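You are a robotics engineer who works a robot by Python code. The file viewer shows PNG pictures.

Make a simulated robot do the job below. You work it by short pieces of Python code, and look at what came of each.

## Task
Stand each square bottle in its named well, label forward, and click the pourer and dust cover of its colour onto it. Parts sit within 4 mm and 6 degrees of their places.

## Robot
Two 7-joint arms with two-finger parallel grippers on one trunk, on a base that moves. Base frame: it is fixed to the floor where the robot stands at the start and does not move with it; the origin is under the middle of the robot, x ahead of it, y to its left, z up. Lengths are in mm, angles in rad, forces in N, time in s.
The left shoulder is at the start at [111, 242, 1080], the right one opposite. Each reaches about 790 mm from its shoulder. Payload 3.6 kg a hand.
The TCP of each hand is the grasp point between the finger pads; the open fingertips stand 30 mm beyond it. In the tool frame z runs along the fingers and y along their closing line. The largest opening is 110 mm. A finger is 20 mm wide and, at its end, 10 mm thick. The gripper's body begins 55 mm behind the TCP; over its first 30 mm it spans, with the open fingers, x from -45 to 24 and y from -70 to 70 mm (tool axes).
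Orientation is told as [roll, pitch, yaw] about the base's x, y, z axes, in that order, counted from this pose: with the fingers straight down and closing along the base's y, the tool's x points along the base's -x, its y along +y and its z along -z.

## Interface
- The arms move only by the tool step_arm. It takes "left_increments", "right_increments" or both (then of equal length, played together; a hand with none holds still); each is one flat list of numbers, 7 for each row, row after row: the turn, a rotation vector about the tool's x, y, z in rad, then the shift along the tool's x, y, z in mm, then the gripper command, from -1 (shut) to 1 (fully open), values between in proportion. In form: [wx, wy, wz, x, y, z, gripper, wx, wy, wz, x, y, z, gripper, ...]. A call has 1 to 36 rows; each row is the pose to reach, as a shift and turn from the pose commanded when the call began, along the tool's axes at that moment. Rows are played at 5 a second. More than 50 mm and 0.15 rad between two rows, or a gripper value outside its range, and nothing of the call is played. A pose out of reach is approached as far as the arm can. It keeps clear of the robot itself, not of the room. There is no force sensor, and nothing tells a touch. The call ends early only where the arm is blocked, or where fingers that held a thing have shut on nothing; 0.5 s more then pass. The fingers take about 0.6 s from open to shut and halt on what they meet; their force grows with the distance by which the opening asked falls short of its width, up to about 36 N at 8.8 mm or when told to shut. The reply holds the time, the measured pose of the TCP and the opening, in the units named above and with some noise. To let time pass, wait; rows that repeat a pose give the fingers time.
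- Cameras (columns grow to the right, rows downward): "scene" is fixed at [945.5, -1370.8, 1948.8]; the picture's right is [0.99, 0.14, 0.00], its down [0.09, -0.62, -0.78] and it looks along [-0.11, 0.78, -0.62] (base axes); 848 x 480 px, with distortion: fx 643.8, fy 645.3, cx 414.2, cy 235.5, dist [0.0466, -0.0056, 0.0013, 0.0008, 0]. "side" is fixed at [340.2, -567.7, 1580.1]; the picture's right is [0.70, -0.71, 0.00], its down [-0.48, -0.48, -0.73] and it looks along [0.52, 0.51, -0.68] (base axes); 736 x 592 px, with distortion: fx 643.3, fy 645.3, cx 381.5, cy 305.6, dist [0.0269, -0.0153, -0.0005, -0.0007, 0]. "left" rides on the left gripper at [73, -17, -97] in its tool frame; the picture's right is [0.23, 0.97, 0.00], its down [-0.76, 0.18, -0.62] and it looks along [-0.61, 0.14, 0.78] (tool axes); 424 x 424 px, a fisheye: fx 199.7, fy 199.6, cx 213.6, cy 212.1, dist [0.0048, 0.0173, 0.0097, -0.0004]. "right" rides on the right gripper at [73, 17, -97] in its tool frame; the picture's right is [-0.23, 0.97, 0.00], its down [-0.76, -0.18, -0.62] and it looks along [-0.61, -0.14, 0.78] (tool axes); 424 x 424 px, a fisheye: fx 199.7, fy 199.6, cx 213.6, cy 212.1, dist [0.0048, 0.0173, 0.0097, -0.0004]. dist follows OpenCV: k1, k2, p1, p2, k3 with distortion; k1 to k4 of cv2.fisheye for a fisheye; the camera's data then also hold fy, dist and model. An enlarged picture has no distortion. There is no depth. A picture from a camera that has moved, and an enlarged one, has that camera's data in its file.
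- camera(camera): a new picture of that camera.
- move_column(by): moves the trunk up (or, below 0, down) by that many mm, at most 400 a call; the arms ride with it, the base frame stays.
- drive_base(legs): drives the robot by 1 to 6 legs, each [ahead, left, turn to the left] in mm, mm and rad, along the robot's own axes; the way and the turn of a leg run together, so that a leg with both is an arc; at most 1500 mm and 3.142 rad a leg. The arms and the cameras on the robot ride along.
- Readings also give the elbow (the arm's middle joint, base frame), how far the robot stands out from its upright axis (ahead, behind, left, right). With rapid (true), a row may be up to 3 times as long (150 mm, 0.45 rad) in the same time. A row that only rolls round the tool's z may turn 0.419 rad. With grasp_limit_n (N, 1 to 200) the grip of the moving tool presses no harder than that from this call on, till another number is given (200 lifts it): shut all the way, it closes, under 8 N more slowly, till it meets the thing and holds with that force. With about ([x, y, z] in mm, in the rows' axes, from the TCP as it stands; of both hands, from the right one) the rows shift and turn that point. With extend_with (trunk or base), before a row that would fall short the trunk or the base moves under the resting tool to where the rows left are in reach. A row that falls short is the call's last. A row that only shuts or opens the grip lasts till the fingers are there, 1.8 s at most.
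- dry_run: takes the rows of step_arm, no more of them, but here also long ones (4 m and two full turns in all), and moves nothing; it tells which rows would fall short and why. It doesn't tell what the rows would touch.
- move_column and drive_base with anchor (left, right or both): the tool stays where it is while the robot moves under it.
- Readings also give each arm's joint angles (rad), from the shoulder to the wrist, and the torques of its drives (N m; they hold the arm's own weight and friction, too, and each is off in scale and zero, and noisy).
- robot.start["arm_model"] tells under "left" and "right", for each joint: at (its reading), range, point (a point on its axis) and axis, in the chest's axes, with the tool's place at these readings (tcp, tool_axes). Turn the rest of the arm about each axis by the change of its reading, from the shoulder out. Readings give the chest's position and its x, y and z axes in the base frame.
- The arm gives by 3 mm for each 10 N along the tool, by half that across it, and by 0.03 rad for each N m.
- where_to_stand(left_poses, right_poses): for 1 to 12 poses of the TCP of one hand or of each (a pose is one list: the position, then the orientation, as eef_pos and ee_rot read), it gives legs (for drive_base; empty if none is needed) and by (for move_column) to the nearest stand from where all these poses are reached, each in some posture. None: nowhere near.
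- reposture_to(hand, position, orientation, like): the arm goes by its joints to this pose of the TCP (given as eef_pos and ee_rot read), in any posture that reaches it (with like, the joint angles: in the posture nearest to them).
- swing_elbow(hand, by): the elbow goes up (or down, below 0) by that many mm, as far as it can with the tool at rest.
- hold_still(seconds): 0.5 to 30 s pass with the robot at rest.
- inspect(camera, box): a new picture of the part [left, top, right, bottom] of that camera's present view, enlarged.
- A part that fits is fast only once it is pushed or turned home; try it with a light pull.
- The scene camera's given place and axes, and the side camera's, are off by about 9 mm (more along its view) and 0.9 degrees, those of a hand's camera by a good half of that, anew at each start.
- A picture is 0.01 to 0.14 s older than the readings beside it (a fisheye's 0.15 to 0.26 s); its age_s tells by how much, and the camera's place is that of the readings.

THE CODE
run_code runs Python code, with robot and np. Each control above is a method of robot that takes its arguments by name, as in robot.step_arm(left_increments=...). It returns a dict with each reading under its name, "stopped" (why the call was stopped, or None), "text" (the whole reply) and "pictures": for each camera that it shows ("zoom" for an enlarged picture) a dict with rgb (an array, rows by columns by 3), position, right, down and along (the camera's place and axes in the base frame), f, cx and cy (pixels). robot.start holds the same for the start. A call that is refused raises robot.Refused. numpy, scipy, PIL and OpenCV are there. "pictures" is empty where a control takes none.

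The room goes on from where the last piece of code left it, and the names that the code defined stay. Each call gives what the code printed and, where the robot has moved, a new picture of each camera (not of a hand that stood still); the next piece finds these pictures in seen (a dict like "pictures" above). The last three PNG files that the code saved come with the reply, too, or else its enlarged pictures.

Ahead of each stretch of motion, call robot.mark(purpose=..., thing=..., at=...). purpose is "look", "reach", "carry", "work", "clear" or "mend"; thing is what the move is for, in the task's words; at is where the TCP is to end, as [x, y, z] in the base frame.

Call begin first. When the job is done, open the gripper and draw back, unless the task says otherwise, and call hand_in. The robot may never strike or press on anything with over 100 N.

Request:
begin()

```text
The code runs in /workdir/runs/start0.
time: 0.0
left_eef_pos: [410.5, 30.7, 1144.5]
left_ee_rot: [0.0, 0.0, 0.001]
left_gripper_width: 110.3
left_joint angles: [2.529, 0.307, -1.567, 1.674, -1.6, 2.108, -2.447]
left_joint torques: [11.86, 0.84, 7.44, -3.39, 0.07, -0.11, 0.18]
left_elbow: [342.8, 308.8, 1276.3]
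right_eef_pos: [487.8, -301.1, 1100.3]
right_ee_rot: [-0.001, 0.001, 0.001]
right_gripper_width: 110.0
right_joint angles: [2.515, 0.941, -1.813, 1.719, 2.861, -2.307, 1.632]
right_joint torques: [12.28, -4.9, 5.65, -4.15, 0.03, 0.07, 0.05]
right_elbow: [270.3, -477.6, 1206.3]
trunk travel left (down, up): [-198.0, 565.0]
robot x, y, heading: [-1.6, 0.2, 0.0]
stands out: [541.0, 307.0, 363.0, 549.0]
chest position: [92.0, -0.4, 1085.2]
chest axes: [[0.9672, 0.0, -0.254], [0.0, 1.0, 0.0001], [0.254, -0.0001, 0.9672]]
at 0 s; pictures: scene, right, left, side
```

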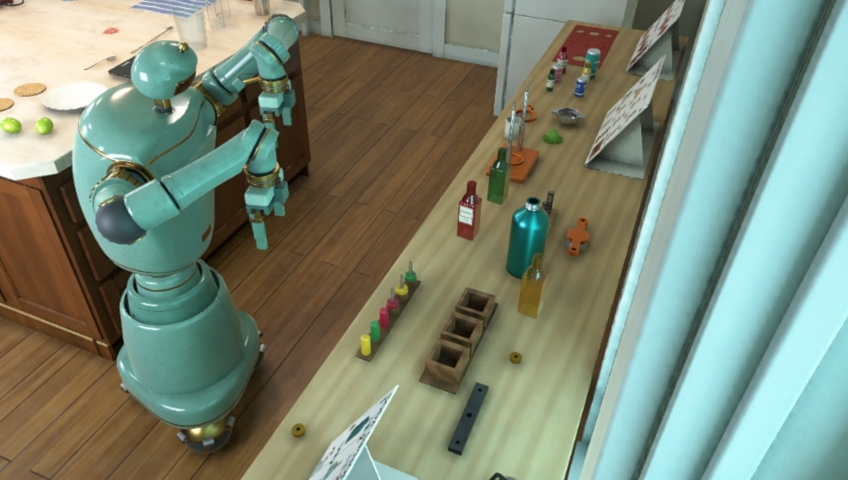

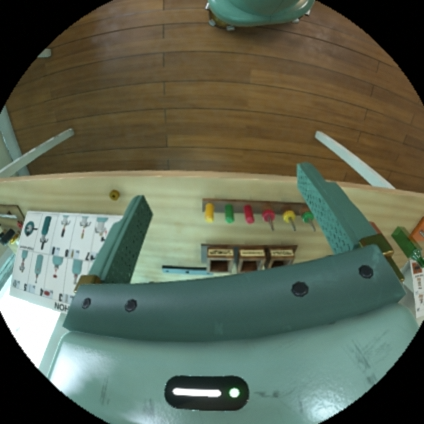

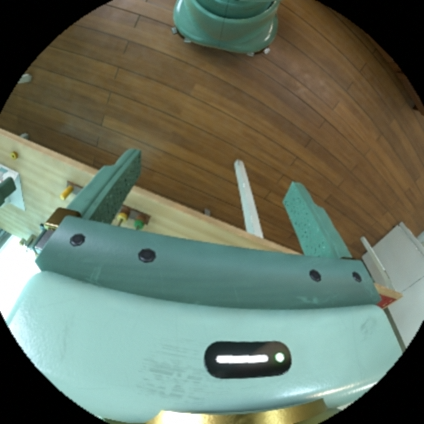

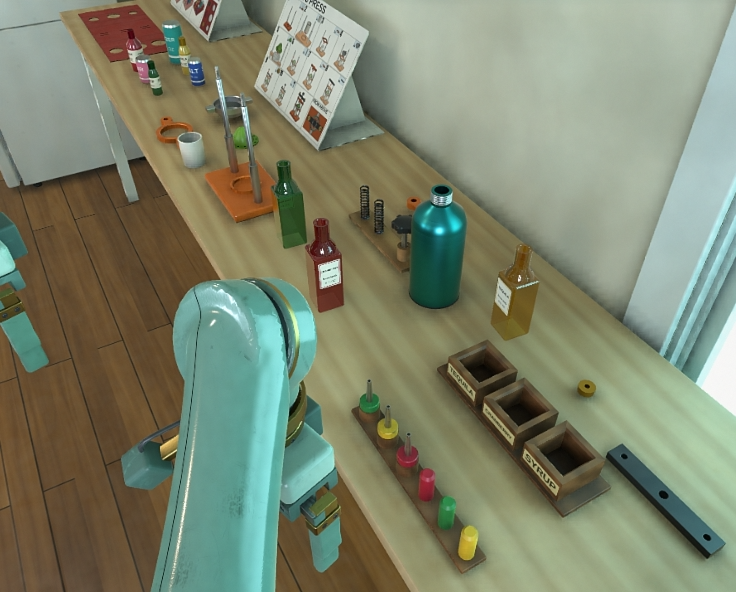

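```python
from PIL import Image
import cv2, json
print(robot.start.keys())
print(json.dumps(robot.start['arm_model'],default=lambda a:np.array(a).tolist()))
for k,v in robot.start['pictures'].items(): print(k,{a:b for a,b in v.items() if a!='rgb'})
def zoom(cam,box,name=None):
    r=robot.inspect(camera=cam,box=box)
    p=r['pictures']['zoom']
    if name: Image.fromarray(p['rgb']).save(name+'.png')
    return p
z1=zoom('side',[425,325,625,525],'z1')
z2=zoom('side',[330,370,530,580],'z2')
z3=zoom('side',[255,150,425,320],'z3')
print({a:b for a,b in z1.items() if a!='rgb'},z1['rgb'].shape)
```

```text
dict_keys(['stopped', 'text', 'time', 'left_eef_pos', 'left_ee_rot', 'left_gripper_width', 'left_joint angles', 'left_joint torques', 'left_elbow', 'right_eef_pos', 'right_ee_rot', 'right_gripper_width', 'right_joint angles', 'right_joint torques', 'right_elbow', 'trunk travel left (down, up)', 'robot x, y, heading', 'stands out', 'chest position', 'chest axes', 'pictures', 'arm_model'])
{"left": {"at": [2.52968, 0.30648, -1.56678, 1.67307, -1.60099, 2.10906, -2.44643], "range": [[-1.15192, 2.96706], [-0.40143, 2.56563], [-2.56563, 2.56563], [0.03491, 2.51327], [-2.86234, 2.86234], [-2.86234, 2.86234], [-3.00197, 3.00197]], "point": [[19.3, 173.8, 0.1], [19.3, 241.8, 0.1], [70.5, 270.1, 73.2], [194.9, 308.2, 251.0], [221.7, 223.9, 289.9], [243.8, 32.1, 322.9], [257.9, 32.1, 269.7]], "axis": [[0.0, -1.0, 0.0001], [-0.8189, 0.0001, 0.5739], [-0.5472, -0.3017, -0.7808], [0.8196, -0.004, -0.5729], [-0.113, 0.9792, -0.1684], [0.4081, 0.6654, 0.6251], [-0.2551, -0.0002, 0.9669]], "slides": [false, false, false, false, false, false, false], "tcp": [292.3, 32.1, 139.2], "tool_axes": [[-0.9669, -0.0008, -0.2551], [-0.0009, 1.0, 0.0], [0.2551, 0.0002, -0.9669]]}, "right": {"at": [2.51554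, 0.94003, -1.81392, 1.71897, 2.8599, -2.30733, 1.63188], "range": [[-1.15192, 2.96706], [-0.40143, 2.56563], [-2.56563, 2.56563], [0.03491, 2.51327], [-2.86234, 2.86234], [-2.86234, 2.86234], [-3.00197, 3.00197]], "point": [[19.3, -173.5, 0.2], [19.3, -241.6, 0.2], [51.6, -317.2, 44.9], [146.1, -476.8, 163.8], [213.8, -434.5, 218.3], [330.5, -300.2, 300.2], [344.5, -300.3, 247.0]], "axis": [[0.0, -1.0, 0.0001], [0.8107, -0.0001, -0.5855], [0.3453, -0.8075, 0.4783], [-0.673, 0.1422, 0.7259], [0.596, 0.6855, 0.4183], [0.9633, 0.0527, -0.2632], [0.2552, -0.0016, -0.9669]], "slides": [false, false, false, false, false, false, false], "tcp": [379.0, -300.5, 116.5], "tool_axes": [[-0.9669, -0.0008, -0.2552], [-0.0004, 1.0, -0.0018], [0.2552, -0.0016, -0.9669]]}}
scene {'position': array([  945.5, -1370.8,  1948.8]), 'right': array([0.9902, 0.1393, 0.    ]), 'down': array([ 0.0867, -0.6162, -0.7828]), 'along': array([-0.1091,  0.7752, -0.6223]), 'f': 643.8, 'cx': 414.2, 'cy': 235.5, 'fy': 645.3, 'dist': array([ 0.0466, -0.0056,  0.0013,  0.0008,  0.    ]), 'model': 'radial', 'age_s': 0.078}
right {'position': array([ 414.8, -284.3, 1198.2]), 'right': array([ 0.2256,  0.9742, -0.0013]), 'down': array([ 0.7614, -0.1754,  0.6241]), 'along': array([ 0.6078, -0.1418, -0.7813]), 'f': 199.7, 'cx': 213.6, 'cy': 212.1, 'fy': 199.6, 'dist': array([ 0.0048,  0.0173,  0.0097, -0.0004]), 'model': 'fisheye', 'age_s': 0.213}
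left {'position': array([ 337.4,   13.7, 1242.7]), 'right': array([-2.279e-01,  9.737e-01, -3.000e-04]), 'down': array([0.7603, 0.1782, 0.6246]), 'along': array([ 0.6082,  0.1422, -0.7809]), 'f': 199.7, 'cx': 213.6, 'cy': 212.1, 'fy': 199.6, 'dist': array([ 0.0048,  0.0173,  0.0097, -0.0004]), 'model': 'fisheye', 'age_s': 0.159}
side {'position': array([ 340.2, -567.7, 1580.1]), 'right': array([ 0.7009, -0.7132,  0.    ]), 'down': array([-0.4843, -0.476 , -0.7341]), 'along': array([ 0.5236,  0.5146, -0.679 ]), 'f': 643.3, 'cx': 381.5, 'cy': 305.6, 'fy': 645.3, 'dist': array([ 0.0269, -0.0153, -0.0005, -0.0007,  0.    ]), 'model': 'radial', 'age_s': 0.053}
{'position': array([ 340.2, -567.7, 1580.1]), 'right': array([ 0.7009, -0.7132,  0.    ]), 'down': array([-0.4843, -0.476 , -0.7341]), 'along': array([ 0.5236,  0.5146, -0.679 ]), 'f': 1904.7, 'cx': -55.9, 'cy': -57.3, 'age_s': 0.053} (589, 736, 3)
at 0 s; pictures: z1.png, z2.png, z3.png
```

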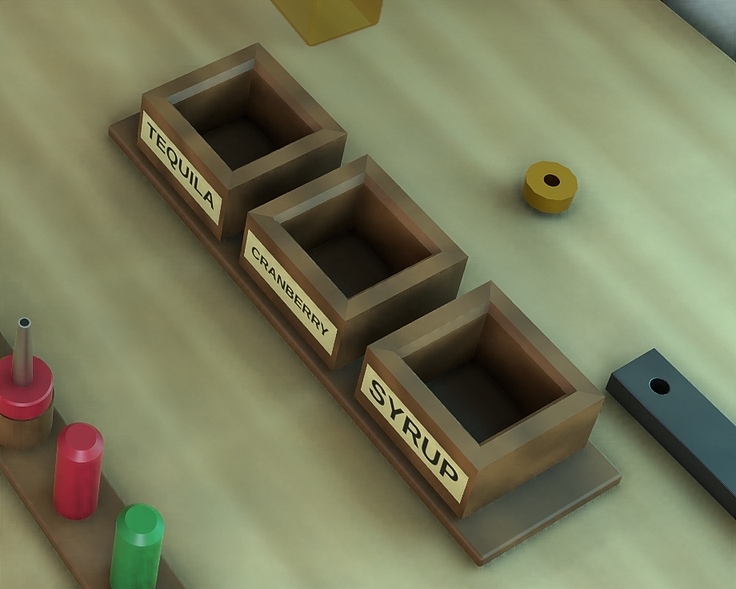

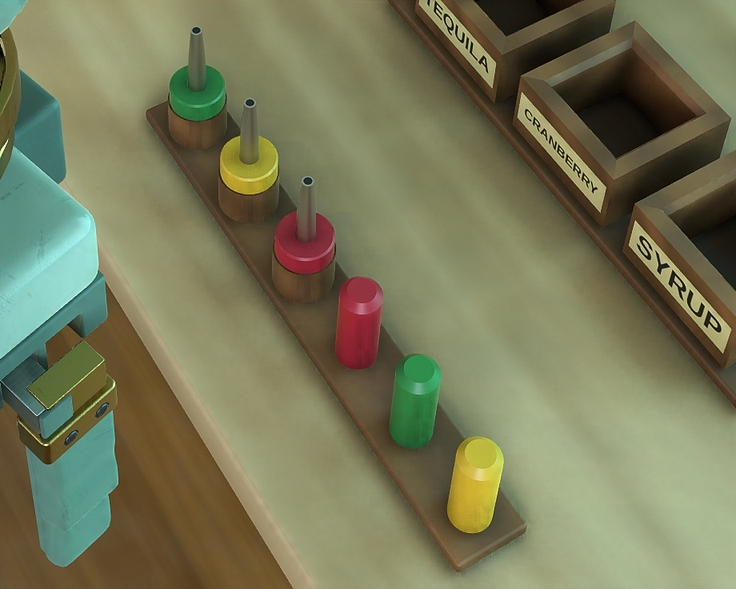

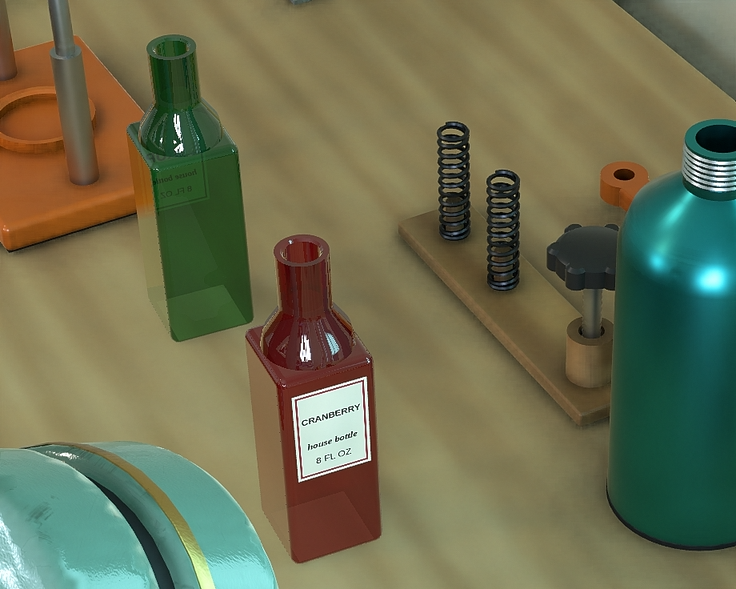

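```python
z4=zoom('side',[455,235,585,345],'z4')
z5=zoom('scene',[340,250,520,400],'z5')
z6=zoom('scene',[430,135,570,245],'z6')
```

```text
at 0 s; pictures: z4.png, z5.png, z6.png
```

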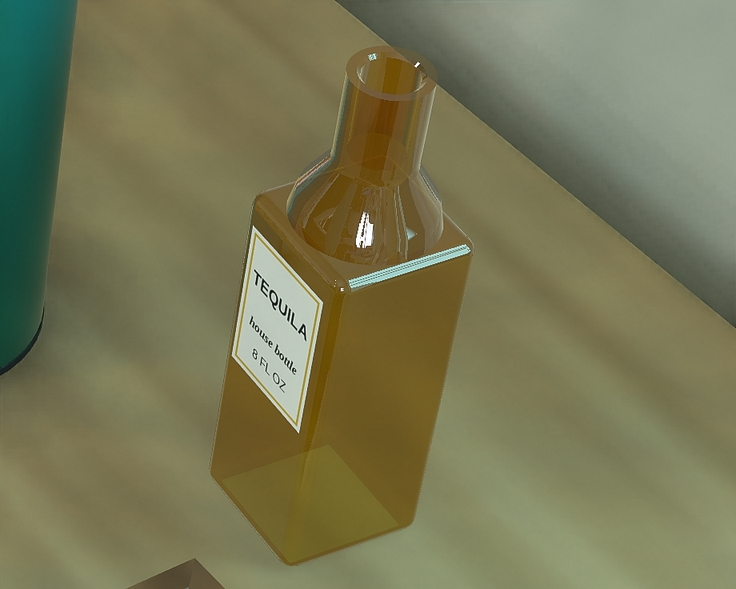

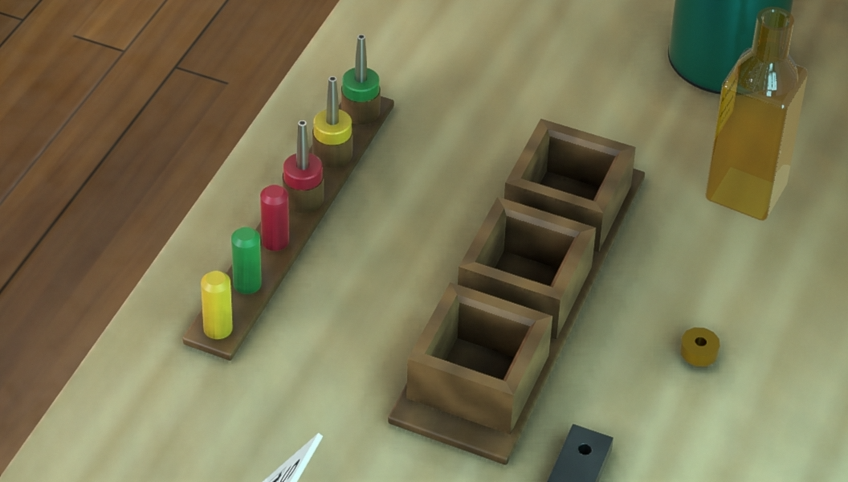

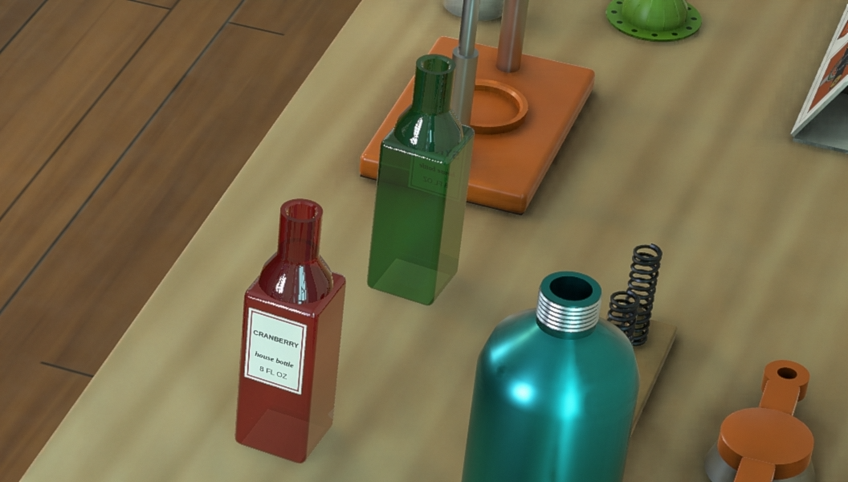

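```python
h1=zoom('right',[190,185,320,285],'h1')
h2=zoom('left',[40,150,170,260],'h2')
h3=zoom('right',[330,180,424,280],'h3')
for h in (h1,h2,h3): print({a:b for a,b in h.items() if a!='rgb'},h['rgb'].shape)
```

```text
{'position': array([ 414.8, -284.3, 1198.2]), 'right': array([ 0.2256,  0.9742, -0.0013]), 'down': array([ 0.7614, -0.1754,  0.6241]), 'along': array([ 0.6078, -0.1418, -0.7813]), 'f': 572.1, 'cx': 70.9, 'cy': 133.9, 'age_s': 0.213} (424, 424, 3)
{'position': array([ 337.4,   13.7, 1242.7]), 'right': array([-2.279e-01,  9.737e-01, -3.000e-04]), 'down': array([0.7603, 0.1782, 0.6246]), 'along': array([ 0.6082,  0.1422, -0.7809]), 'f': 434.8, 'cx': 520.3, 'cy': 234.1, 'age_s': 0.159} (424, 424, 3)
{'position': array([ 414.8, -284.3, 1198.2]), 'right': array([ 0.2256,  0.9742, -0.0013]), 'down': array([ 0.7614, -0.1754,  0.6241]), 'along': array([ 0.6078, -0.1418, -0.7813]), 'f': 402.3, 'cx': -264.8, 'cy': 151.1, 'age_s': 0.213} (424, 424, 3)
at 0 s; pictures: h1.png, h2.png, h3.png
```

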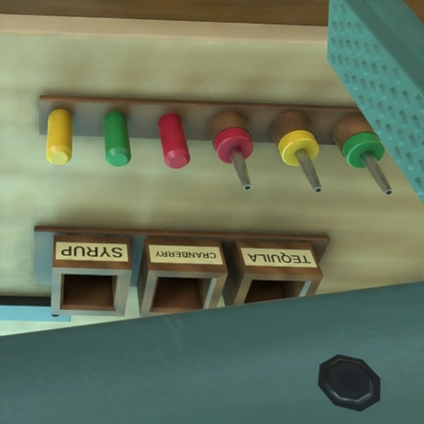

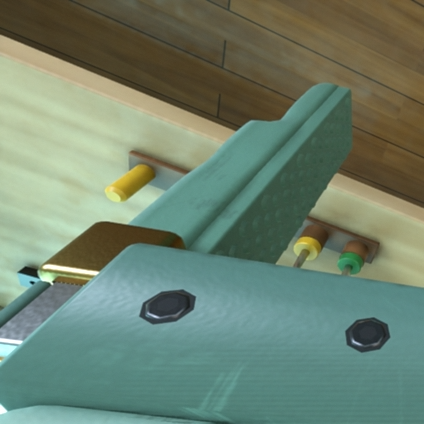

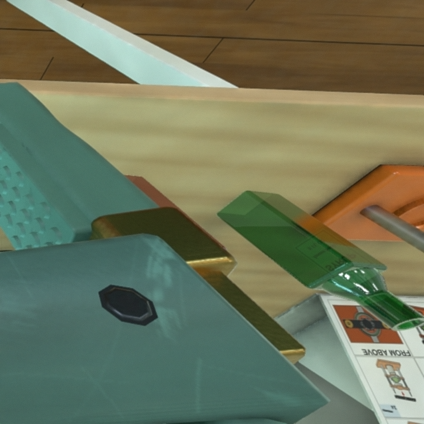

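```python
from scipy.spatial.transform import Rotation as Rot
from scipy.optimize import least_squares
np.set_printoptions(precision=2,suppress=True,linewidth=150)
def camR(p):
    M=np.array([p['right'],p['down'],p['along']],float).T
    U,S,Vt=np.linalg.svd(M); return U@Vt
def cray(p,uv):
    u,v=uv
    if 'dist' in p:
        K=np.array([[p['f'],0,p['cx']],[0,p['fy'],p['cy']],[0,0,1]])
        a=np.array([[[u,v]]],float)
        if p['model']=='fisheye': x=cv2.fisheye.undistortPoints(a,K,np.array(p['dist'],float))[0,0]
        else: x=cv2.undistortPoints(a,K,np.array(p['dist'],float))[0,0]
        d=np.array([x[0],x[1],1])
    else: d=np.array([(u-p['cx'])/p['f'],(v-p['cy'])/p['f'],1])
    return d/np.linalg.norm(d)
def ray(p,uv): return np.array(p['position'],float),camR(p)@cray(p,uv)
def proj(p,X):
    X=np.atleast_2d(np.array(X,float)); c=(X-np.array(p['position']))@camR(p)
    if 'dist' in p:
        K=np.array([[p['f'],0,p['cx']],[0,p['fy'],p['cy']],[0,0,1]])
        if p['model']=='fisheye': o=cv2.fisheye.projectPoints(c[None],np.zeros(3),np.zeros(3),K,np.array(p['dist'],float))[0][0]
        else: o=cv2.projectPoints(c,np.zeros(3),np.zeros(3),K,np.array(p['dist'],float))[0][:,0]
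        return o
    return np.c_[p['cx']+p['f']*c[:,0]/c[:,2],p['cy']+p['f']*c[:,1]/c[:,2]]
def tri(*obs):
    A=np.zeros((3,3));b=np.zeros(3);rs=[ray(p,uv) for p,uv in obs]
    for o,d in rs:
        M=np.eye(3)-np.outer(d,d);A+=M;b+=M@o
    X=np.linalg.solve(A,b)
    return X,np.array([np.linalg.norm(np.cross(X-o,d)) for o,d in rs])
def onz(p,uv,z):
    o,d=ray(p,uv); return o+d*(z-o[2])/d[2]
pts={'gtip':[(z2,(196,30.5)),(z5,(361,37)),(h1,(388,191))],
'ytip':[(z2,(250,102.5)),(z5,(332.5,79)),(h1,(318,189))],
'rtip':[(z2,(307.5,181)),(z5,(302,123)),(h1,(247.5,187))],
'rcov':[(z2,(361.5,291)),(z5,(274,191)),(h1,(178,160))],
'gcov':[(z2,(418.5,369)),(z5,(245,233)),(h1,(119,159))],
'ycov':[(z2,(480,453)),(z5,(215,277)),(h1,(59,157))]}
for k,o in pts.items(): print(k,tri(o[0],o[1]),tri(o[0],o[2]),tri(o[1],o[2]))
s1=zoom('side',[0,270,120,390],'s1')
s2=zoom('side',[265,470,385,590],'s2')
s3=zoom('scene',[200,165,340,255],'s3')
```

```text
gtip (array([ 761.83, -128.45,  867.15]), array([1.64, 1.64])) (array([ 753.14, -131.48,  891.05]), array([8.67, 8.67])) (array([ 764.91, -125.04,  876.02]), array([10.95, 10.95]))
ytip (array([ 747.32, -181.01,  867.56]), array([1.93, 1.93])) (array([ 743.82, -179.5 ,  885.79]), array([8.84, 8.84])) (array([ 750.99, -176.97,  875.39]), array([11.07, 11.07]))
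rtip (array([ 732.35, -233.43,  867.82]), array([2.19, 2.19])) (array([ 732.72, -229.36,  882.03]), array([8.91, 8.91])) (array([ 736.72, -229.32,  875.05]), array([11.22, 11.22]))
rcov (array([ 718.84, -281.23,  841.09]), array([2.47, 2.47])) (array([ 724.28, -274.71,  848.12]), array([8.46, 8.46])) (array([ 723.63, -276.43,  846.22]), array([10.92, 10.92]))
gcov (array([ 705.84, -326.89,  841.7 ]), array([2.92, 2.92])) (array([ 712.81, -320.17,  847.45]), array([8.35, 8.35])) (array([ 711.22, -322.55,  846.57]), array([11.24, 11.24]))
ycov (array([ 693.05, -372.44,  842.07]), array([3.31, 3.31])) (array([ 700.8 , -366.09,  846.74]), array([7.76, 7.76])) (array([ 698.67, -368.89,  846.38]), array([11., 11.]))
at 0 s; pictures: s1.png, s2.png, s3.png
```

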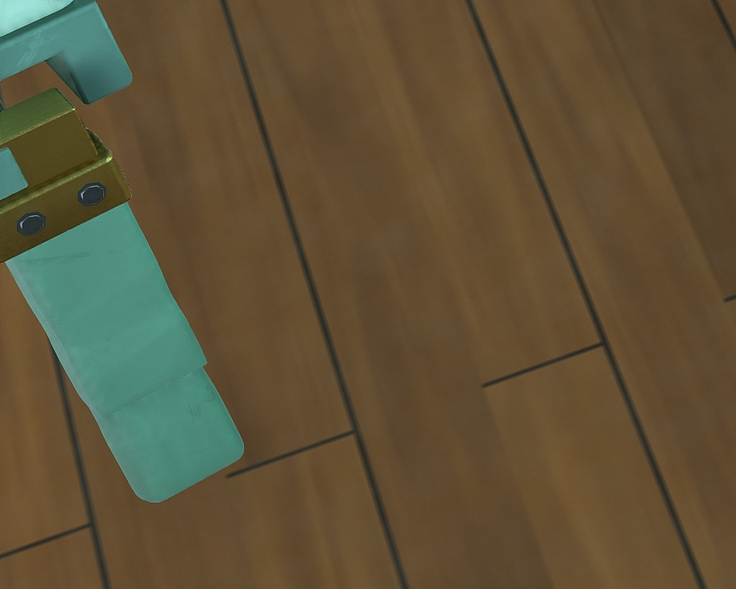

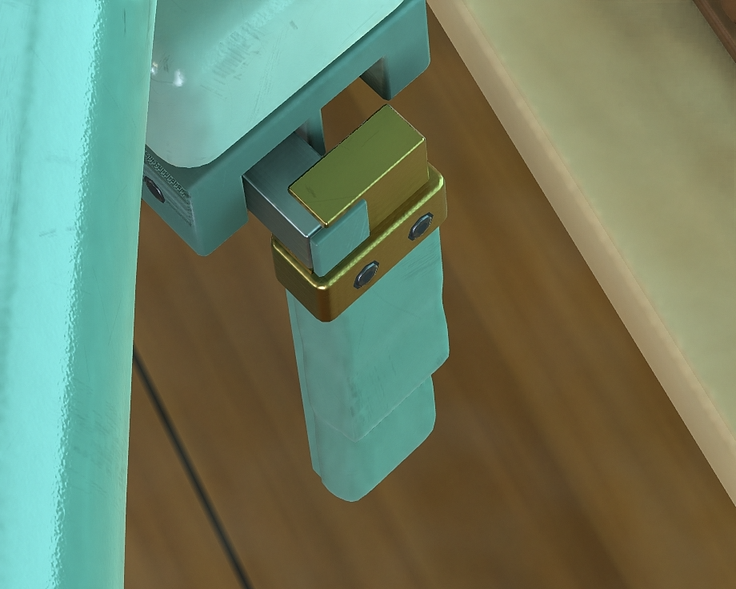

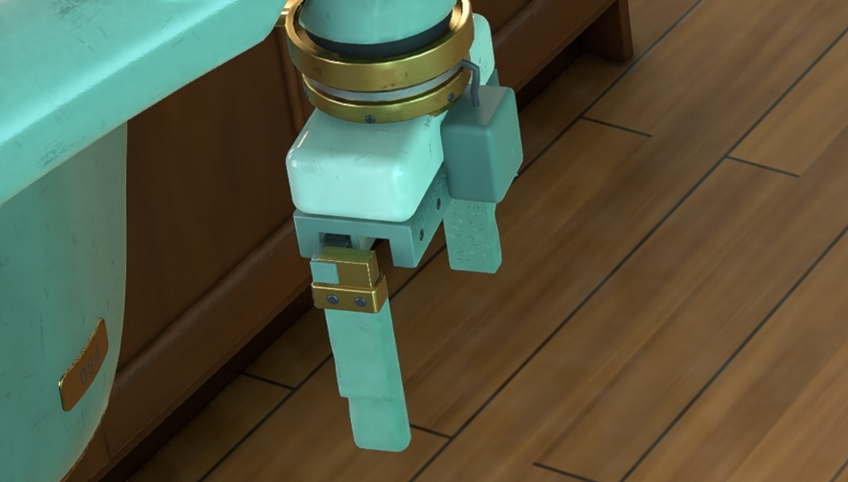

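```python
a1=zoom('side',[428,332,551,431],'a1')
a2=zoom('side',[497,418,620,517],'a2')
a3=zoom('scene',[385,315,526,395],'a3')
```

```text
at 0 s; pictures: a1.png, a2.png, a3.png
```

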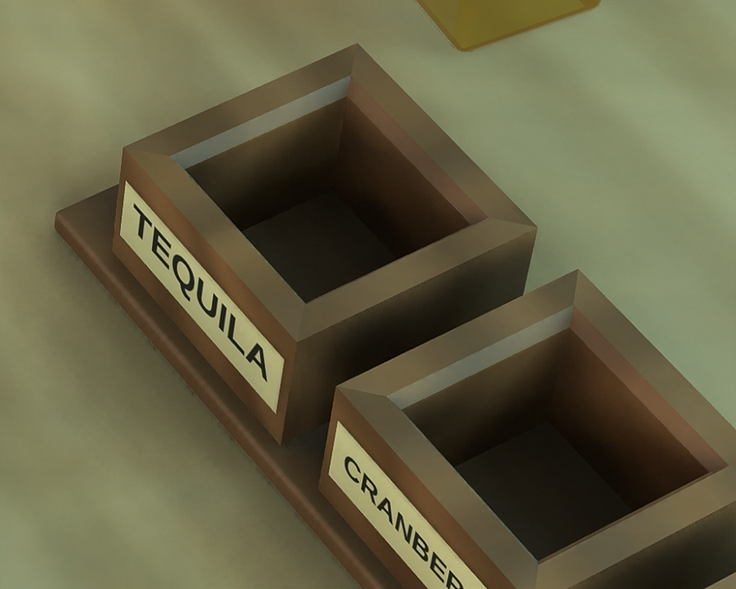

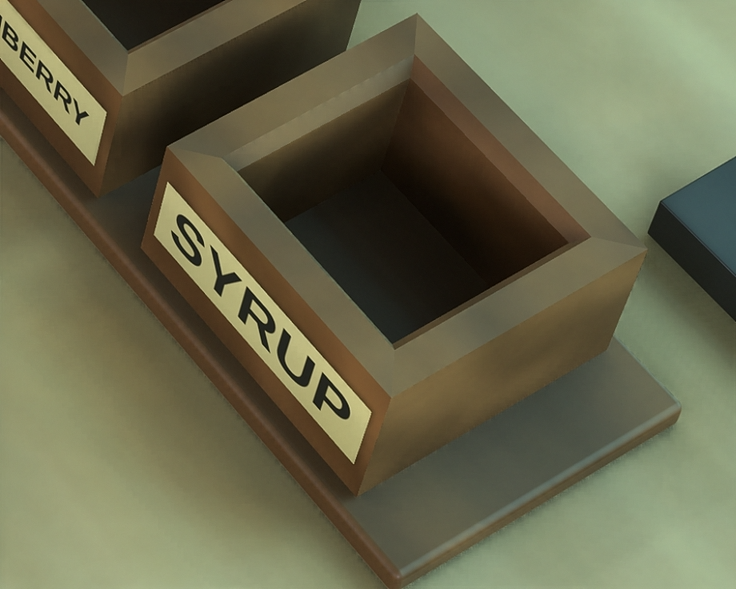

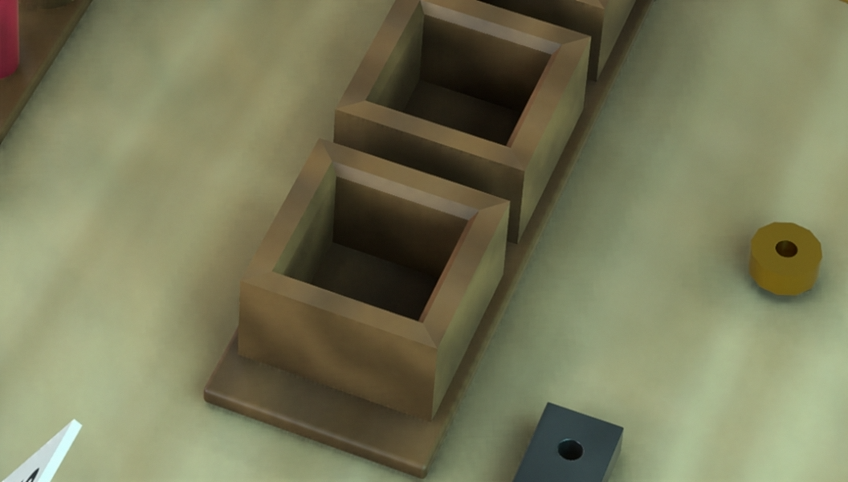

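```python
a4=zoom('scene',[435,245,576,325],'a4')
a5=zoom('scene',[205,60,346,140],'a5')
a6=zoom('scene',[470,40,650,160],'a6')
```

```text
at 0 s; pictures: a4.png, a5.png, a6.png
```

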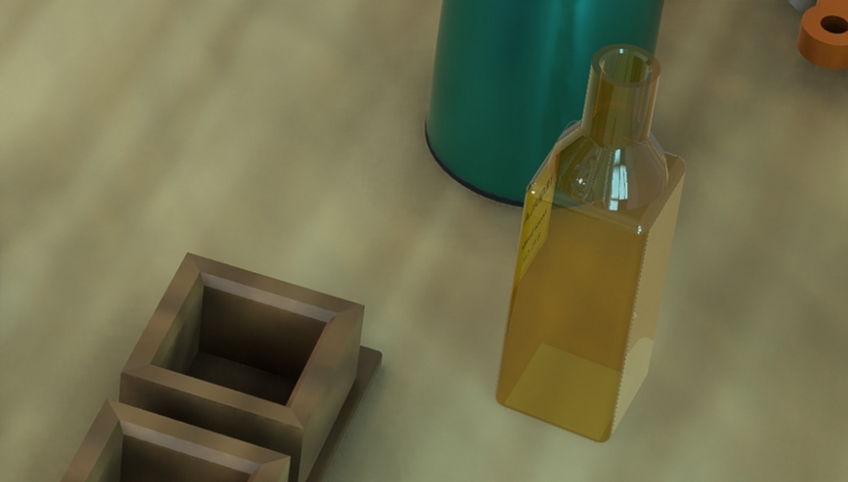

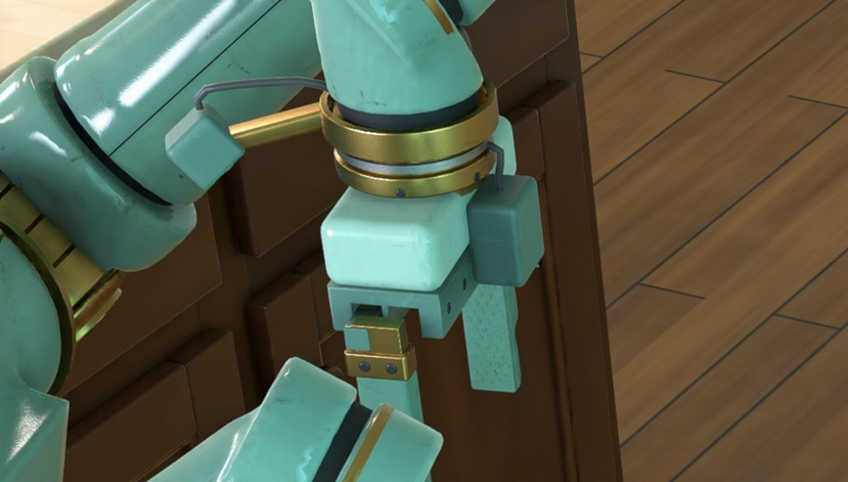

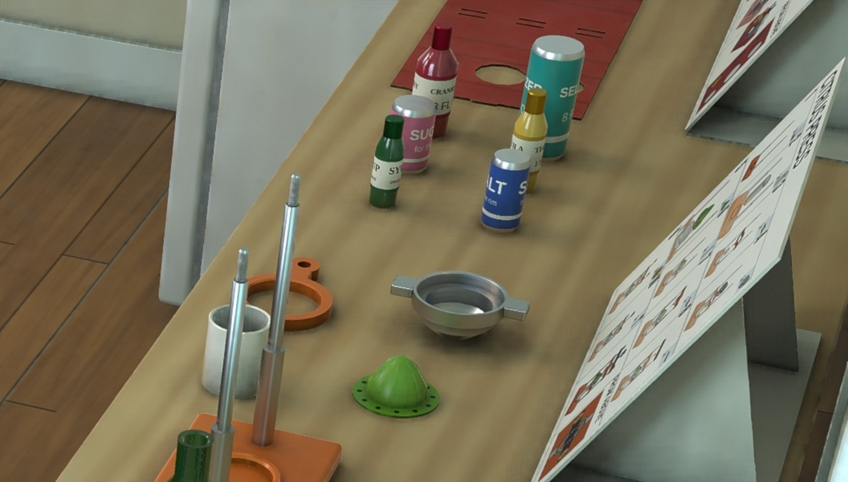

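```python
a7=zoom('side',[100,15,300,175],'a7')
a8=zoom('side',[350,160,473,259],'a8')
a9=zoom('scene',[270,370,530,470],'a9')
```

```text
at 0 s; pictures: a7.png, a8.png, a9.png
```

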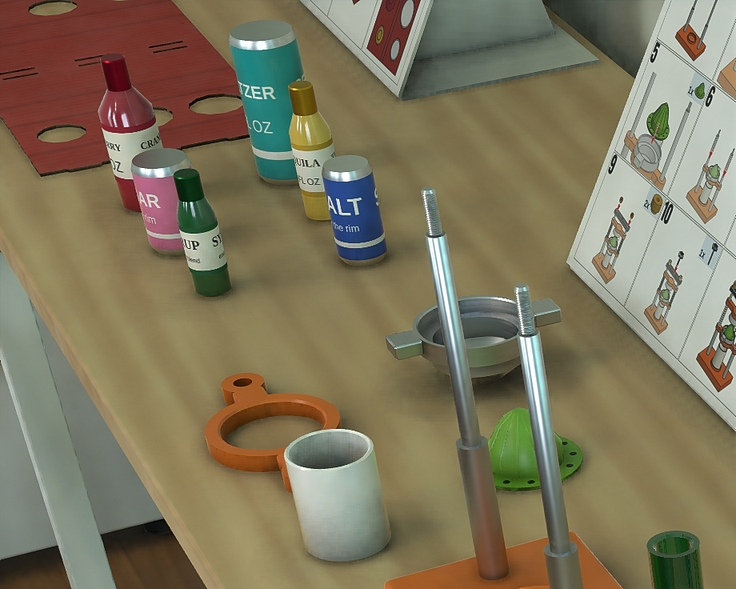

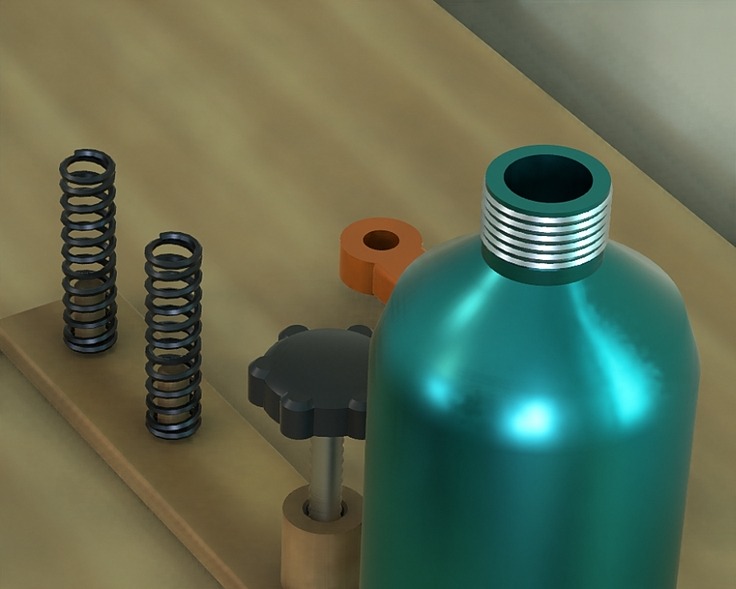

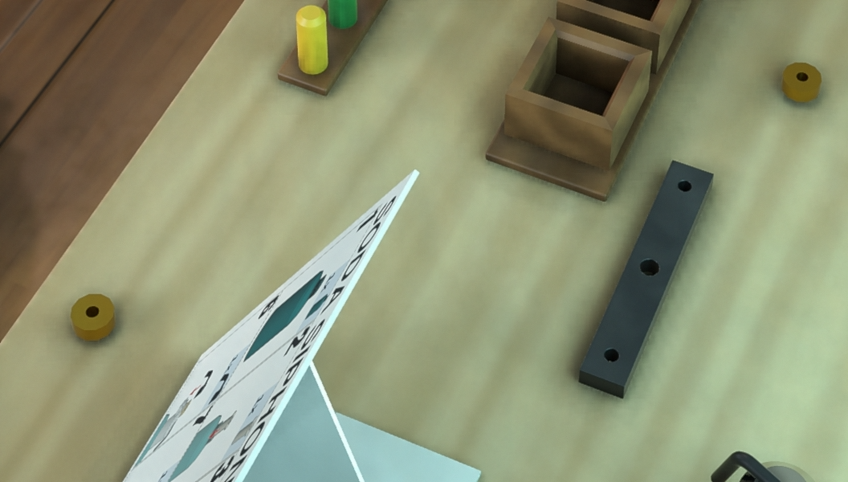

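```python
def big(p,name,s=2):
    Image.fromarray(cv2.resize(p['rgb'],None,fx=s,fy=s,interpolation=cv2.INTER_CUBIC)).save(name+'.png')
h4=zoom('right',[95,165,166,236]);h5=zoom('right',[195,210,266,281]);h6=zoom('right',[262,155,342,235])
h7=zoom('left',[0,125,71,196]);h8=zoom('left',[95,125,166,196]);h9=zoom('left',[262,160,333,231])
Image.fromarray(np.hstack([h4['rgb'],h5['rgb']])).save('b1.png')
Image.fromarray(np.hstack([h6['rgb'],h7['rgb']])).save('b2.png')
Image.fromarray(np.hstack([h8['rgb'],h9['rgb']])).save('b3.png')
rs=[robot.camera(camera='right') for i in range(8)]
print(rs[0].keys())
for k in ['left_eef_pos','right_eef_pos','left_ee_rot','right_ee_rot','robot x, y, heading']:
    if k in rs[0]: print(k,np.array([r[k] for r in rs]).tolist())
```

```text
dict_keys(['stopped', 'text', 'taken', 'pictures'])
at 0 s; pictures: b1.png, b2.png, b3.png
```

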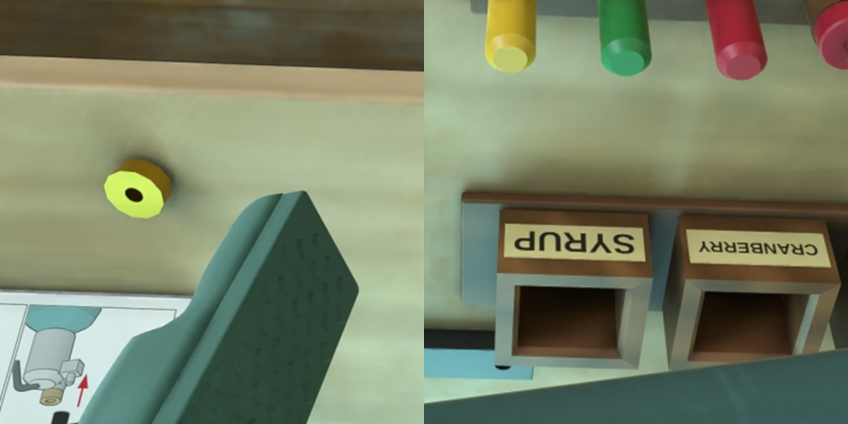

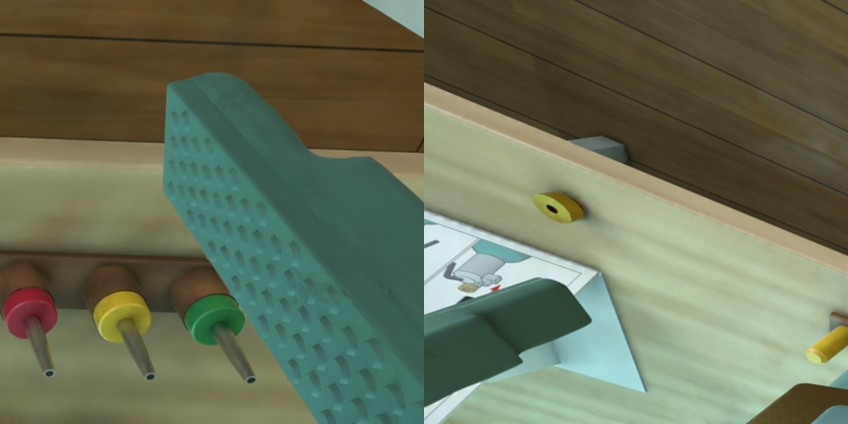

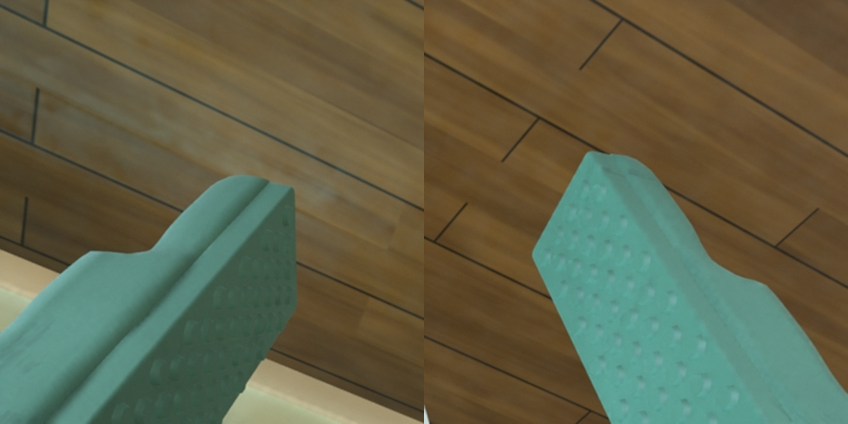

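```python
R0=np.diag([-1.,1,-1])
def toolR(rpy): return Rot.from_euler('xyz',rpy).as_matrix()@R0
def pose(r,h): return np.array(r[h+'_eef_pos'],float),toolR(r[h+'_ee_rot'])
st=robot.start
PR0,PL0=pose(st,'right'),pose(st,'left')
OBS=[] # (cam,pic,uv,point,sigma)
def ob(name,*l,s=1.2):
    for cam,p,uv in l: OBS.append((cam,p,np.array(uv,float),name,s))
S,C,RH,LH='side','scene','right','left'
ob('gtip',(S,z2,(196,30.5)),(C,z5,(361,37)),(RH,h6,(250.5,380)))
ob('ytip',(S,z2,(250,102.5)),(C,z5,(332.5,79)),(RH,h6,(150,376)))
ob('rtip',(S,z2,(307.5,181)),(C,z5,(302,123)),(RH,h6,(48.5,373)))
ob('rcov',(S,z2,(361.5,291)),(C,z5,(274,191)),(RH,h5,(743-424,66.5)))
ob('gcov',(S,z2,(418.5,369)),(C,z5,(245,233)),(RH,h5,(626.5-424,63)))
ob('ycov',(S,z2,(480,453)),(C,z5,(215,277)),(RH,h5,(510-424,59)),(LH,h7,(815-424,356)))
ob('wash1',(S,z1,(551.5,180)),(C,a3,(786,248.5)))
ob('wash2',(C,a9,(92,312)),(RH,h4,(133.5,194.5)),(LH,h7,(552-424,208.5)))
ob('bar1',(S,z1,(659.5,385.5)),(C,a3,(570,449)))
ob('ymouth',(S,z4,(391,73)),(C,a4,(625.5,66)))
ob('rmouth',(S,z3,(301.5,250)),(C,z6,(301.5,210.5)))
ob('gmouth',(S,z3,(171,46.5)),(C,z6,(434,64)))
ob('siphon',(S,a8,(548,178)),(C,z6,(571,288)))
ob('rod1',(S,a7,(428.5,190)),(C,a6,(295,177)))
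ob('rod2',(S,a7,(521,287)),(C,a6,(243,251)))
ob('ring',(S,a7,(242,381.5)),(C,a6,(305,264)))
ob('salt',(S,a7,(345,164)),(C,a6,(511.5,156)))
ob('selz',(S,a7,(261,31)),(C,a6,(558,45)))
# well corners ('W',index (+1 tequila..-1 syrup),sx,sy,top?)
ob(('W',1,-1,1,1),(S,a1,(123,149)),(C,a4,(188,253)))
ob(('W',1,1,1,1),(S,a1,(357,43)),(C,a4,(364,305)))
ob(('W',1,1,-1,1),(S,a1,(537,227)),(C,a4,(303,428)))
ob(('W',1,-1,-1,1),(S,a1,(297,342)),(C,a4,(121,373)))
ob(('W',0,-1,1,1),(S,a1,(336,388)),(C,a4,(108,399)),(RH,h5,(840-424,284)))
ob(('W',0,1,1,1),(S,a1,(578.5,269)),(C,a3,(591,37)))
ob(('W',0,-1,-1,1),(S,a2,(122,96)),(C,a3,(334,109)),(RH,h5,(684-424,279)))
ob(('W',0,1,-1,1),(C,a3,(524,169)))
ob(('W',-1,-1,1,1),(S,a2,(166,148)),(C,a3,(320,138)),(RH,h5,(653-424,277.5)))
ob(('W',-1,1,1,1),(S,a2,(418,13)),(C,a3,(510,201)))
ob(('W',-1,1,-1,1),(S,a2,(647,250)),(C,a3,(436,347)),(RH,h5,(495-424,366)))
ob(('W',-1,-1,-1,1),(S,a2,(389,398)),(C,a3,(240,280)),(RH,h5,(497-424,273)))
ob(('W',-1,-1,-1,0),(S,a2,(358,495)),(C,a3,(239,354)))
ob(('W',-1,1,-1,0),(S,a2,(609,350)),(C,a3,(432,420)))
ob(('W',-1,-1,1,0),(S,a2,(141,245)))
ob(('W',1,-1,-1,0),(S,a1,(282,445)))
POS={'R0':PR0,'L0':PL0}
# screws ('SC',pose,sx(tool),sy,width)
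ob(('SC','R0',1,-1,110),(S,s2,(366.5,274)),(C,s3,(334,299)))
ob(('SC','R0',-1,-1,110),(S,s2,(420.5,226.5)),(C,s3,(360.5,301.5)))
ob(('SC','L0',1,-1,110),(S,s1,(31,223)),(C,a5,(364.5,367)))
ob(('SC','L0',-1,-1,110),(S,s1,(91.5,194)),(C,a5,(391,368.5)))
# pad corners ('PD',pose,sx,sy,width)
ob(('PD','R0',1,-1,110),(RH,h4,(304,190)),s=2.5)
ob(('PD','R0',-1,-1,110),(RH,h4,(360,289)),s=2.5)
ob(('PD','R0',1,1,110),(RH,h6,(167,83)),(C,s3,(449,269)),s=2.5)
ob(('PD','R0',-1,1,110),(RH,h6,(162,187)),(C,s3,(496,274)),s=2.5)
ob(('PD','L0',1,-1,110),(LH,h8,(294,186)),s=2.5)
ob(('PD','L0',-1,-1,110),(LH,h8,(298,306)),s=2.5)
ob(('PD','L0',1,1,110),(LH,h9,(588-424,151)),(C,a5,(470,389)),s=2.5)
ob(('PD','L0',-1,1,110),(LH,h9,(531-424,254)),(C,a5,(516,393)),s=2.5)
ZG=[['gtip','ytip','rtip'],['rcov','gcov','ycov'],['wash1','wash2'],['ymouth','rmouth','gmouth'],['rod1','rod2']]
def Rz(a): return Rot.from_euler('z',a).as_matrix()
V={c:np.zeros(7) for c in (S,C,RH,LH)}
V['rack']=np.array([890,-280,830,-0.275,85,35,40.]);V['sc']=np.array([6,20,-40.,0]);V['pd']=np.array([10,0,30.])
def getX(n,V):
    if isinstance(n,str): return V[n]
    if n[0]=='W':
        r=V['rack'];return r[:3]+Rz(r[3])@np.array([n[2]*r[5],n[1]*r[4]+n[3]*r[5],0 if n[4] else -r[6]])
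    p,R=POS[n[1]]; p=p+V['dp'+n[1]]
    if n[0]=='SC': a=V['sc'];return p+R@np.array([n[2]*a[0]+a[3],n[3]*(n[4]/2+a[1]),a[2]])
    if n[0]=='PD': a=V['pd'];return p+R@np.array([n[2]*a[0],n[3]*(n[4]/2+a[1]),a[2]])
def fix(cam,p,Vv=None):
    v=(Vv or V)[cam];q=dict(p);R=camR(p);q['position']=np.array(p['position'])+R@v[3:6]
    R=R@Rot.from_rotvec(v[:3]).as_matrix();q['right'],q['down'],q['along']=R.T;q['f']=p['f']*(1+v[6])
    if 'fy' in p:q['fy']=p['fy']*(1+v[6])
    return q
def BA(verbose=True):
    global V
    for k in POS: V.setdefault('dp'+k,np.zeros(3))
    for o in OBS:
        if isinstance(o[3],str) and o[3] not in V: V[o[3]]=tri(*[(q[1],q[2]) for q in OBS if q[3]==o[3]])[0]
    keys=list(V);sz=np.cumsum([0]+[len(V[k]) for k in keys])
    un=lambda x:{k:x[sz[i]:sz[i+1]] for i,k in enumerate(keys)}
    pre=[(camR(o[1]),np.array(o[1]['position'],float)) for o in OBS]
    def res(x):
        W=un(x);r=[];dR={c:Rot.from_rotvec(W[c][:3]).as_matrix() for c in (S,C,RH,LH)}
        for (cam,p,uv,n,s),(R,o) in zip(OBS,pre):
            c=((getX(n,W)-o)@R-W[cam][3:6])@dR[cam];f=p['f']*(1+W[cam][6])
            r+=[(p['cx']+f*c[0]/c[2]-uv[0])/s,(p['cy']+f*c[1]/c[2]-uv[1])/s]
        for c in (S,C): r+=list(W[c]/[.009,.009,.009,5,5,9,.003])
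        for c in (RH,LH): r+=list(W[c]/[.006,.006,.006,3,3,5,.003])
        for k in POS: r+=list(W['dp'+k]/0.4)
        for g in ZG: r+=[(W[a][2]-W[g[0]][2])/0.3 for a in g[1:]]
        r+=list((W['pd']-[10,0,30])/[1,0.7,0.7])+[W['sc'][3]/1.]
        return np.array(r)
    s=least_squares(res,np.concatenate([V[k] for k in keys]),x_scale='jac',loss='soft_l1')
    V=un(s.x);r=res(s.x)
    sd=un(np.sqrt(np.diag(np.linalg.pinv(s.jac.T@s.jac))))
    if verbose:
        for k in keys:
            m=[57.3]*3+[1]*3+[100] if k in (S,C,RH,LH) else 1
            print(k,V[k]*m,sd[k]*m)
    print('rms',np.sqrt(np.mean(r**2)))
    for i,o in enumerate(OBS):
        if np.hypot(*r[2*i:2*i+2])>2: print('bad',o[0],o[3],r[2*i:2*i+2]*o[4])
BA()
```

```text
side [ 0.12  0.07  0.05  0.92 -5.8  -5.45  0.01] [0.1  0.13 0.08 1.85 1.49 2.03 0.18]
scene [ 0.22  0.25 -0.6   3.07  1.74  6.08  0.09] [0.11 0.12 0.1  3.56 2.84 5.88 0.28]
right [ 0.6  -0.31  0.03 -3.53 -4.17  7.28  0.07] [0.18 0.19 0.11 0.71 0.79 1.87 0.29]
left [ 0.06 -0.48  0.26 -2.04  3.99  6.65 -0.05] [0.24 0.17 0.15 0.67 0.95 1.81 0.3 ]
rack [ 920.64 -292.2   828.5    -0.27   94.72   39.05   41.18] [1.72 1.6  1.87 0.   0.29 0.13 0.41]
sc [  5.42  15.48 -48.52   0.08] [0.09 1.29 1.27 0.61]
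pd [ 9.7   0.87 29.9 ] [0.19 0.63 0.7 ]
dpR0 [0.07 0.06 0.04] [0.38 0.4  0.38]
dpL0 [-0.13 -0.01 -0.01] [0.4  0.39 0.37]
gtip [ 771.28 -121.36  867.12] [1.41 1.54 1.67]
ytip [ 756.68 -174.27  867.09] [1.36 1.43 1.68]
rtip [ 741.82 -227.34  867.13] [1.31 1.35 1.67]
rcov [ 728.26 -275.34  840.2 ] [1.29 1.3  1.65]
gcov [ 715.51 -321.42  840.23] [1.25 1.3  1.66]
ycov [ 702.72 -367.36  840.22] [1.21 1.33 1.65]
wash1 [1050.92 -333.59  794.64] [2.23 1.87 1.97]
wash2 [ 607.45 -599.9   794.66] [1.24 1.85 1.95]
bar1 [ 974.36 -440.94  792.43] [1.98 1.88 2.15]
ymouth [1084.66 -159.08  958.27] [2.19 1.73 1.81]
rmouth [904.99 126.61 958.29] [1.73 2.02 1.81]
gmouth [981.4  319.79 958.34] [2.13 2.66 1.83]
siphon [1066.75    2.5  1003.17] [2.19 1.87 1.88]
rod1 [1042.97  596.53 1043.86] [2.52 3.75 2.05]
rod2 [1004.52  458.58 1043.85] [2.29 3.18 2.04]
ring [1080.38  955.34  789.63] [3.4  7.12 3.34]
salt [1273.73 1093.97  852.89] [4.21 7.88 3.34]
selz [1323.8  1275.06  896.37] [4.64 9.19 3.43]
rms 0.5378581363976238
bad side ('W', -1, 1, -1, 0) [-1.99 -1.74]
at 0 s; pictures: none, as the robot has not moved
```

```python
print(V['rack'][3])
def F(cam,p): return fix(cam,p)
def wl(X,i): r=V['rack'];return Rz(-r[3])@(X-r[:3])-[0,i*r[4],0]
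zt=V['rack'][2]
for uv in [(222,158),(415,56),(590,237),(394,349)]: print('inner top',wl(onz(F(S,a2),uv,zt),-1))
print('chamfer low',wl(tri((F(S,a2),(410,79)),(F(C,a3),(468,221)))[0],-1))
print('floor corner',[wl(onz(F(S,a2),(381,168),z),-1) for z in (785,787,790,793)])
print('floor corner',[wl(onz(F(C,a3),(333,241),z),-1) for z in (785,787,790,793)])
# bottles
for nm,m,l in [('y','ymouth',[((z4,(290,567)),(a4,(496,402))),((z4,(414,526)),(a4,(608,443))),((z4,(343,289)),(a4,(529,188))),((z4,(472,247)),(a4,(643,229))),((z4,(257,196)),None)]),
               ('r','rmouth',[((z3,(294,563)),(z6,(235,441))),((z3,(382,537)),(z6,(304,463))),((z3,(281,385)),(z6,(245,294))),((z3,(373,360)),(z6,(316,314)))]),
               ('g','gmouth',[((z3,(173,342)),(z6,(367,286))),((z3,(253,321)),(z6,(432,305))),((z3,(153,166)),(z6,(382,143))),((z3,(238,149)),(z6,(449,160)))])]:
    for a,b in l:
        if b: X,e=tri((F(S,a[0]),a[1]),(F(C,b[0]),b[1]));d=X-V[m];print(nm,X,e,d,np.hypot(*d[:2]),np.degrees(np.arctan2(d[1],d[0])))
# table edge
for uv in [(340,0),(0,480)]: print('edge',onz(F(C,z5),uv,780))
for uv in [(0,343)]: print('edge',onz(F(C,a9),uv,780))
for uv in [(360,0)]: print('edge',onz(F(C,z6),uv,780))
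c1=zoom('side',[335,372,458,471],'c1')
c2=zoom('side',[390,465,513,564],'c2')
c3=zoom('scene',[325,255,466,335],'c3')
```

```text
-0.270912252069458
inner top [-29.79  30.     0.  ]
inner top [29.91 29.61  0.  ]
inner top [ 29.88 -29.88   0.  ]
inner top [-29.8  -29.81   0.  ]
chamfer low [26.98 26.88 -4.29]
floor corner [array([ 28.65,  28.25, -43.5 ]), array([ 27.37,  27.36, -41.5 ]), array([ 25.45,  26.04, -38.5 ]), array([ 23.53,  24.71, -35.5 ])]
floor corner [array([-27.64,  28.95, -43.5 ]), array([-27.05,  27.29, -41.5 ]), array([-26.17,  24.8 , -38.5 ]), array([-25.28,  22.31, -35.5 ])]
y [1053.6  -173.31  780.9 ] [0.14 0.14] [ -31.06  -14.23 -177.36] 34.159651972883026 -155.39040923225454
y [1100.04 -189.62  779.13] [0.96 0.96] [  15.38  -30.54 -179.13] 34.19550135853229 -63.26999068663178
y [1053.5 -173.6  901.6] [0.35 0.35] [-31.15 -14.52 -56.67] 34.369780186934996 -155.00829069441536
y [1098.85 -189.42  900.06] [0.33 0.33] [ 14.19 -30.34 -58.21] 33.49523537470111 -64.93272148513665
r [873.42 113.8  780.31] [0.11 0.11] [ -31.57  -12.82 -177.98] 34.06989997425299 -157.89815511399394
r [920.24  96.27 780.45] [0.64 0.64] [  15.25  -30.35 -177.85] 33.964010320076476 -63.311038034941674
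r [873.67 111.73 901.26] [0.01 0.01] [-31.31 -14.89 -57.04] 34.67228422424017 -154.5688040524707
r [919.7   95.47 901.17] [0.99 0.99] [ 14.72 -31.15 -57.13] 34.44745643038471 -64.71121859707095
g [950.44 308.42 779.29] [0.04 0.04] [ -30.96  -11.37 -179.06] 32.98026029228483 -159.82710333720433
g [997.17 290.86 779.55] [0.57 0.57] [  15.77  -28.94 -178.8 ] 32.95584022750423 -61.4067310954975
g [951.15 306.8  901.36] [0.59 0.59] [-30.24 -13.   -56.99] 32.914934010787235 -156.74590227965462
g [997.11 289.37 901.17] [1.21 1.21] [ 15.71 -30.42 -57.17] 34.24072688453156 -62.68138388562547
edge [731.37  25.61 780.  ]
edge [ 582.   -517.64  780.  ]
edge [ 551.56 -621.35  780.  ]
edge [922.13 719.51 780.  ]
at 0 s; pictures: c1.png, c2.png, c3.png
```

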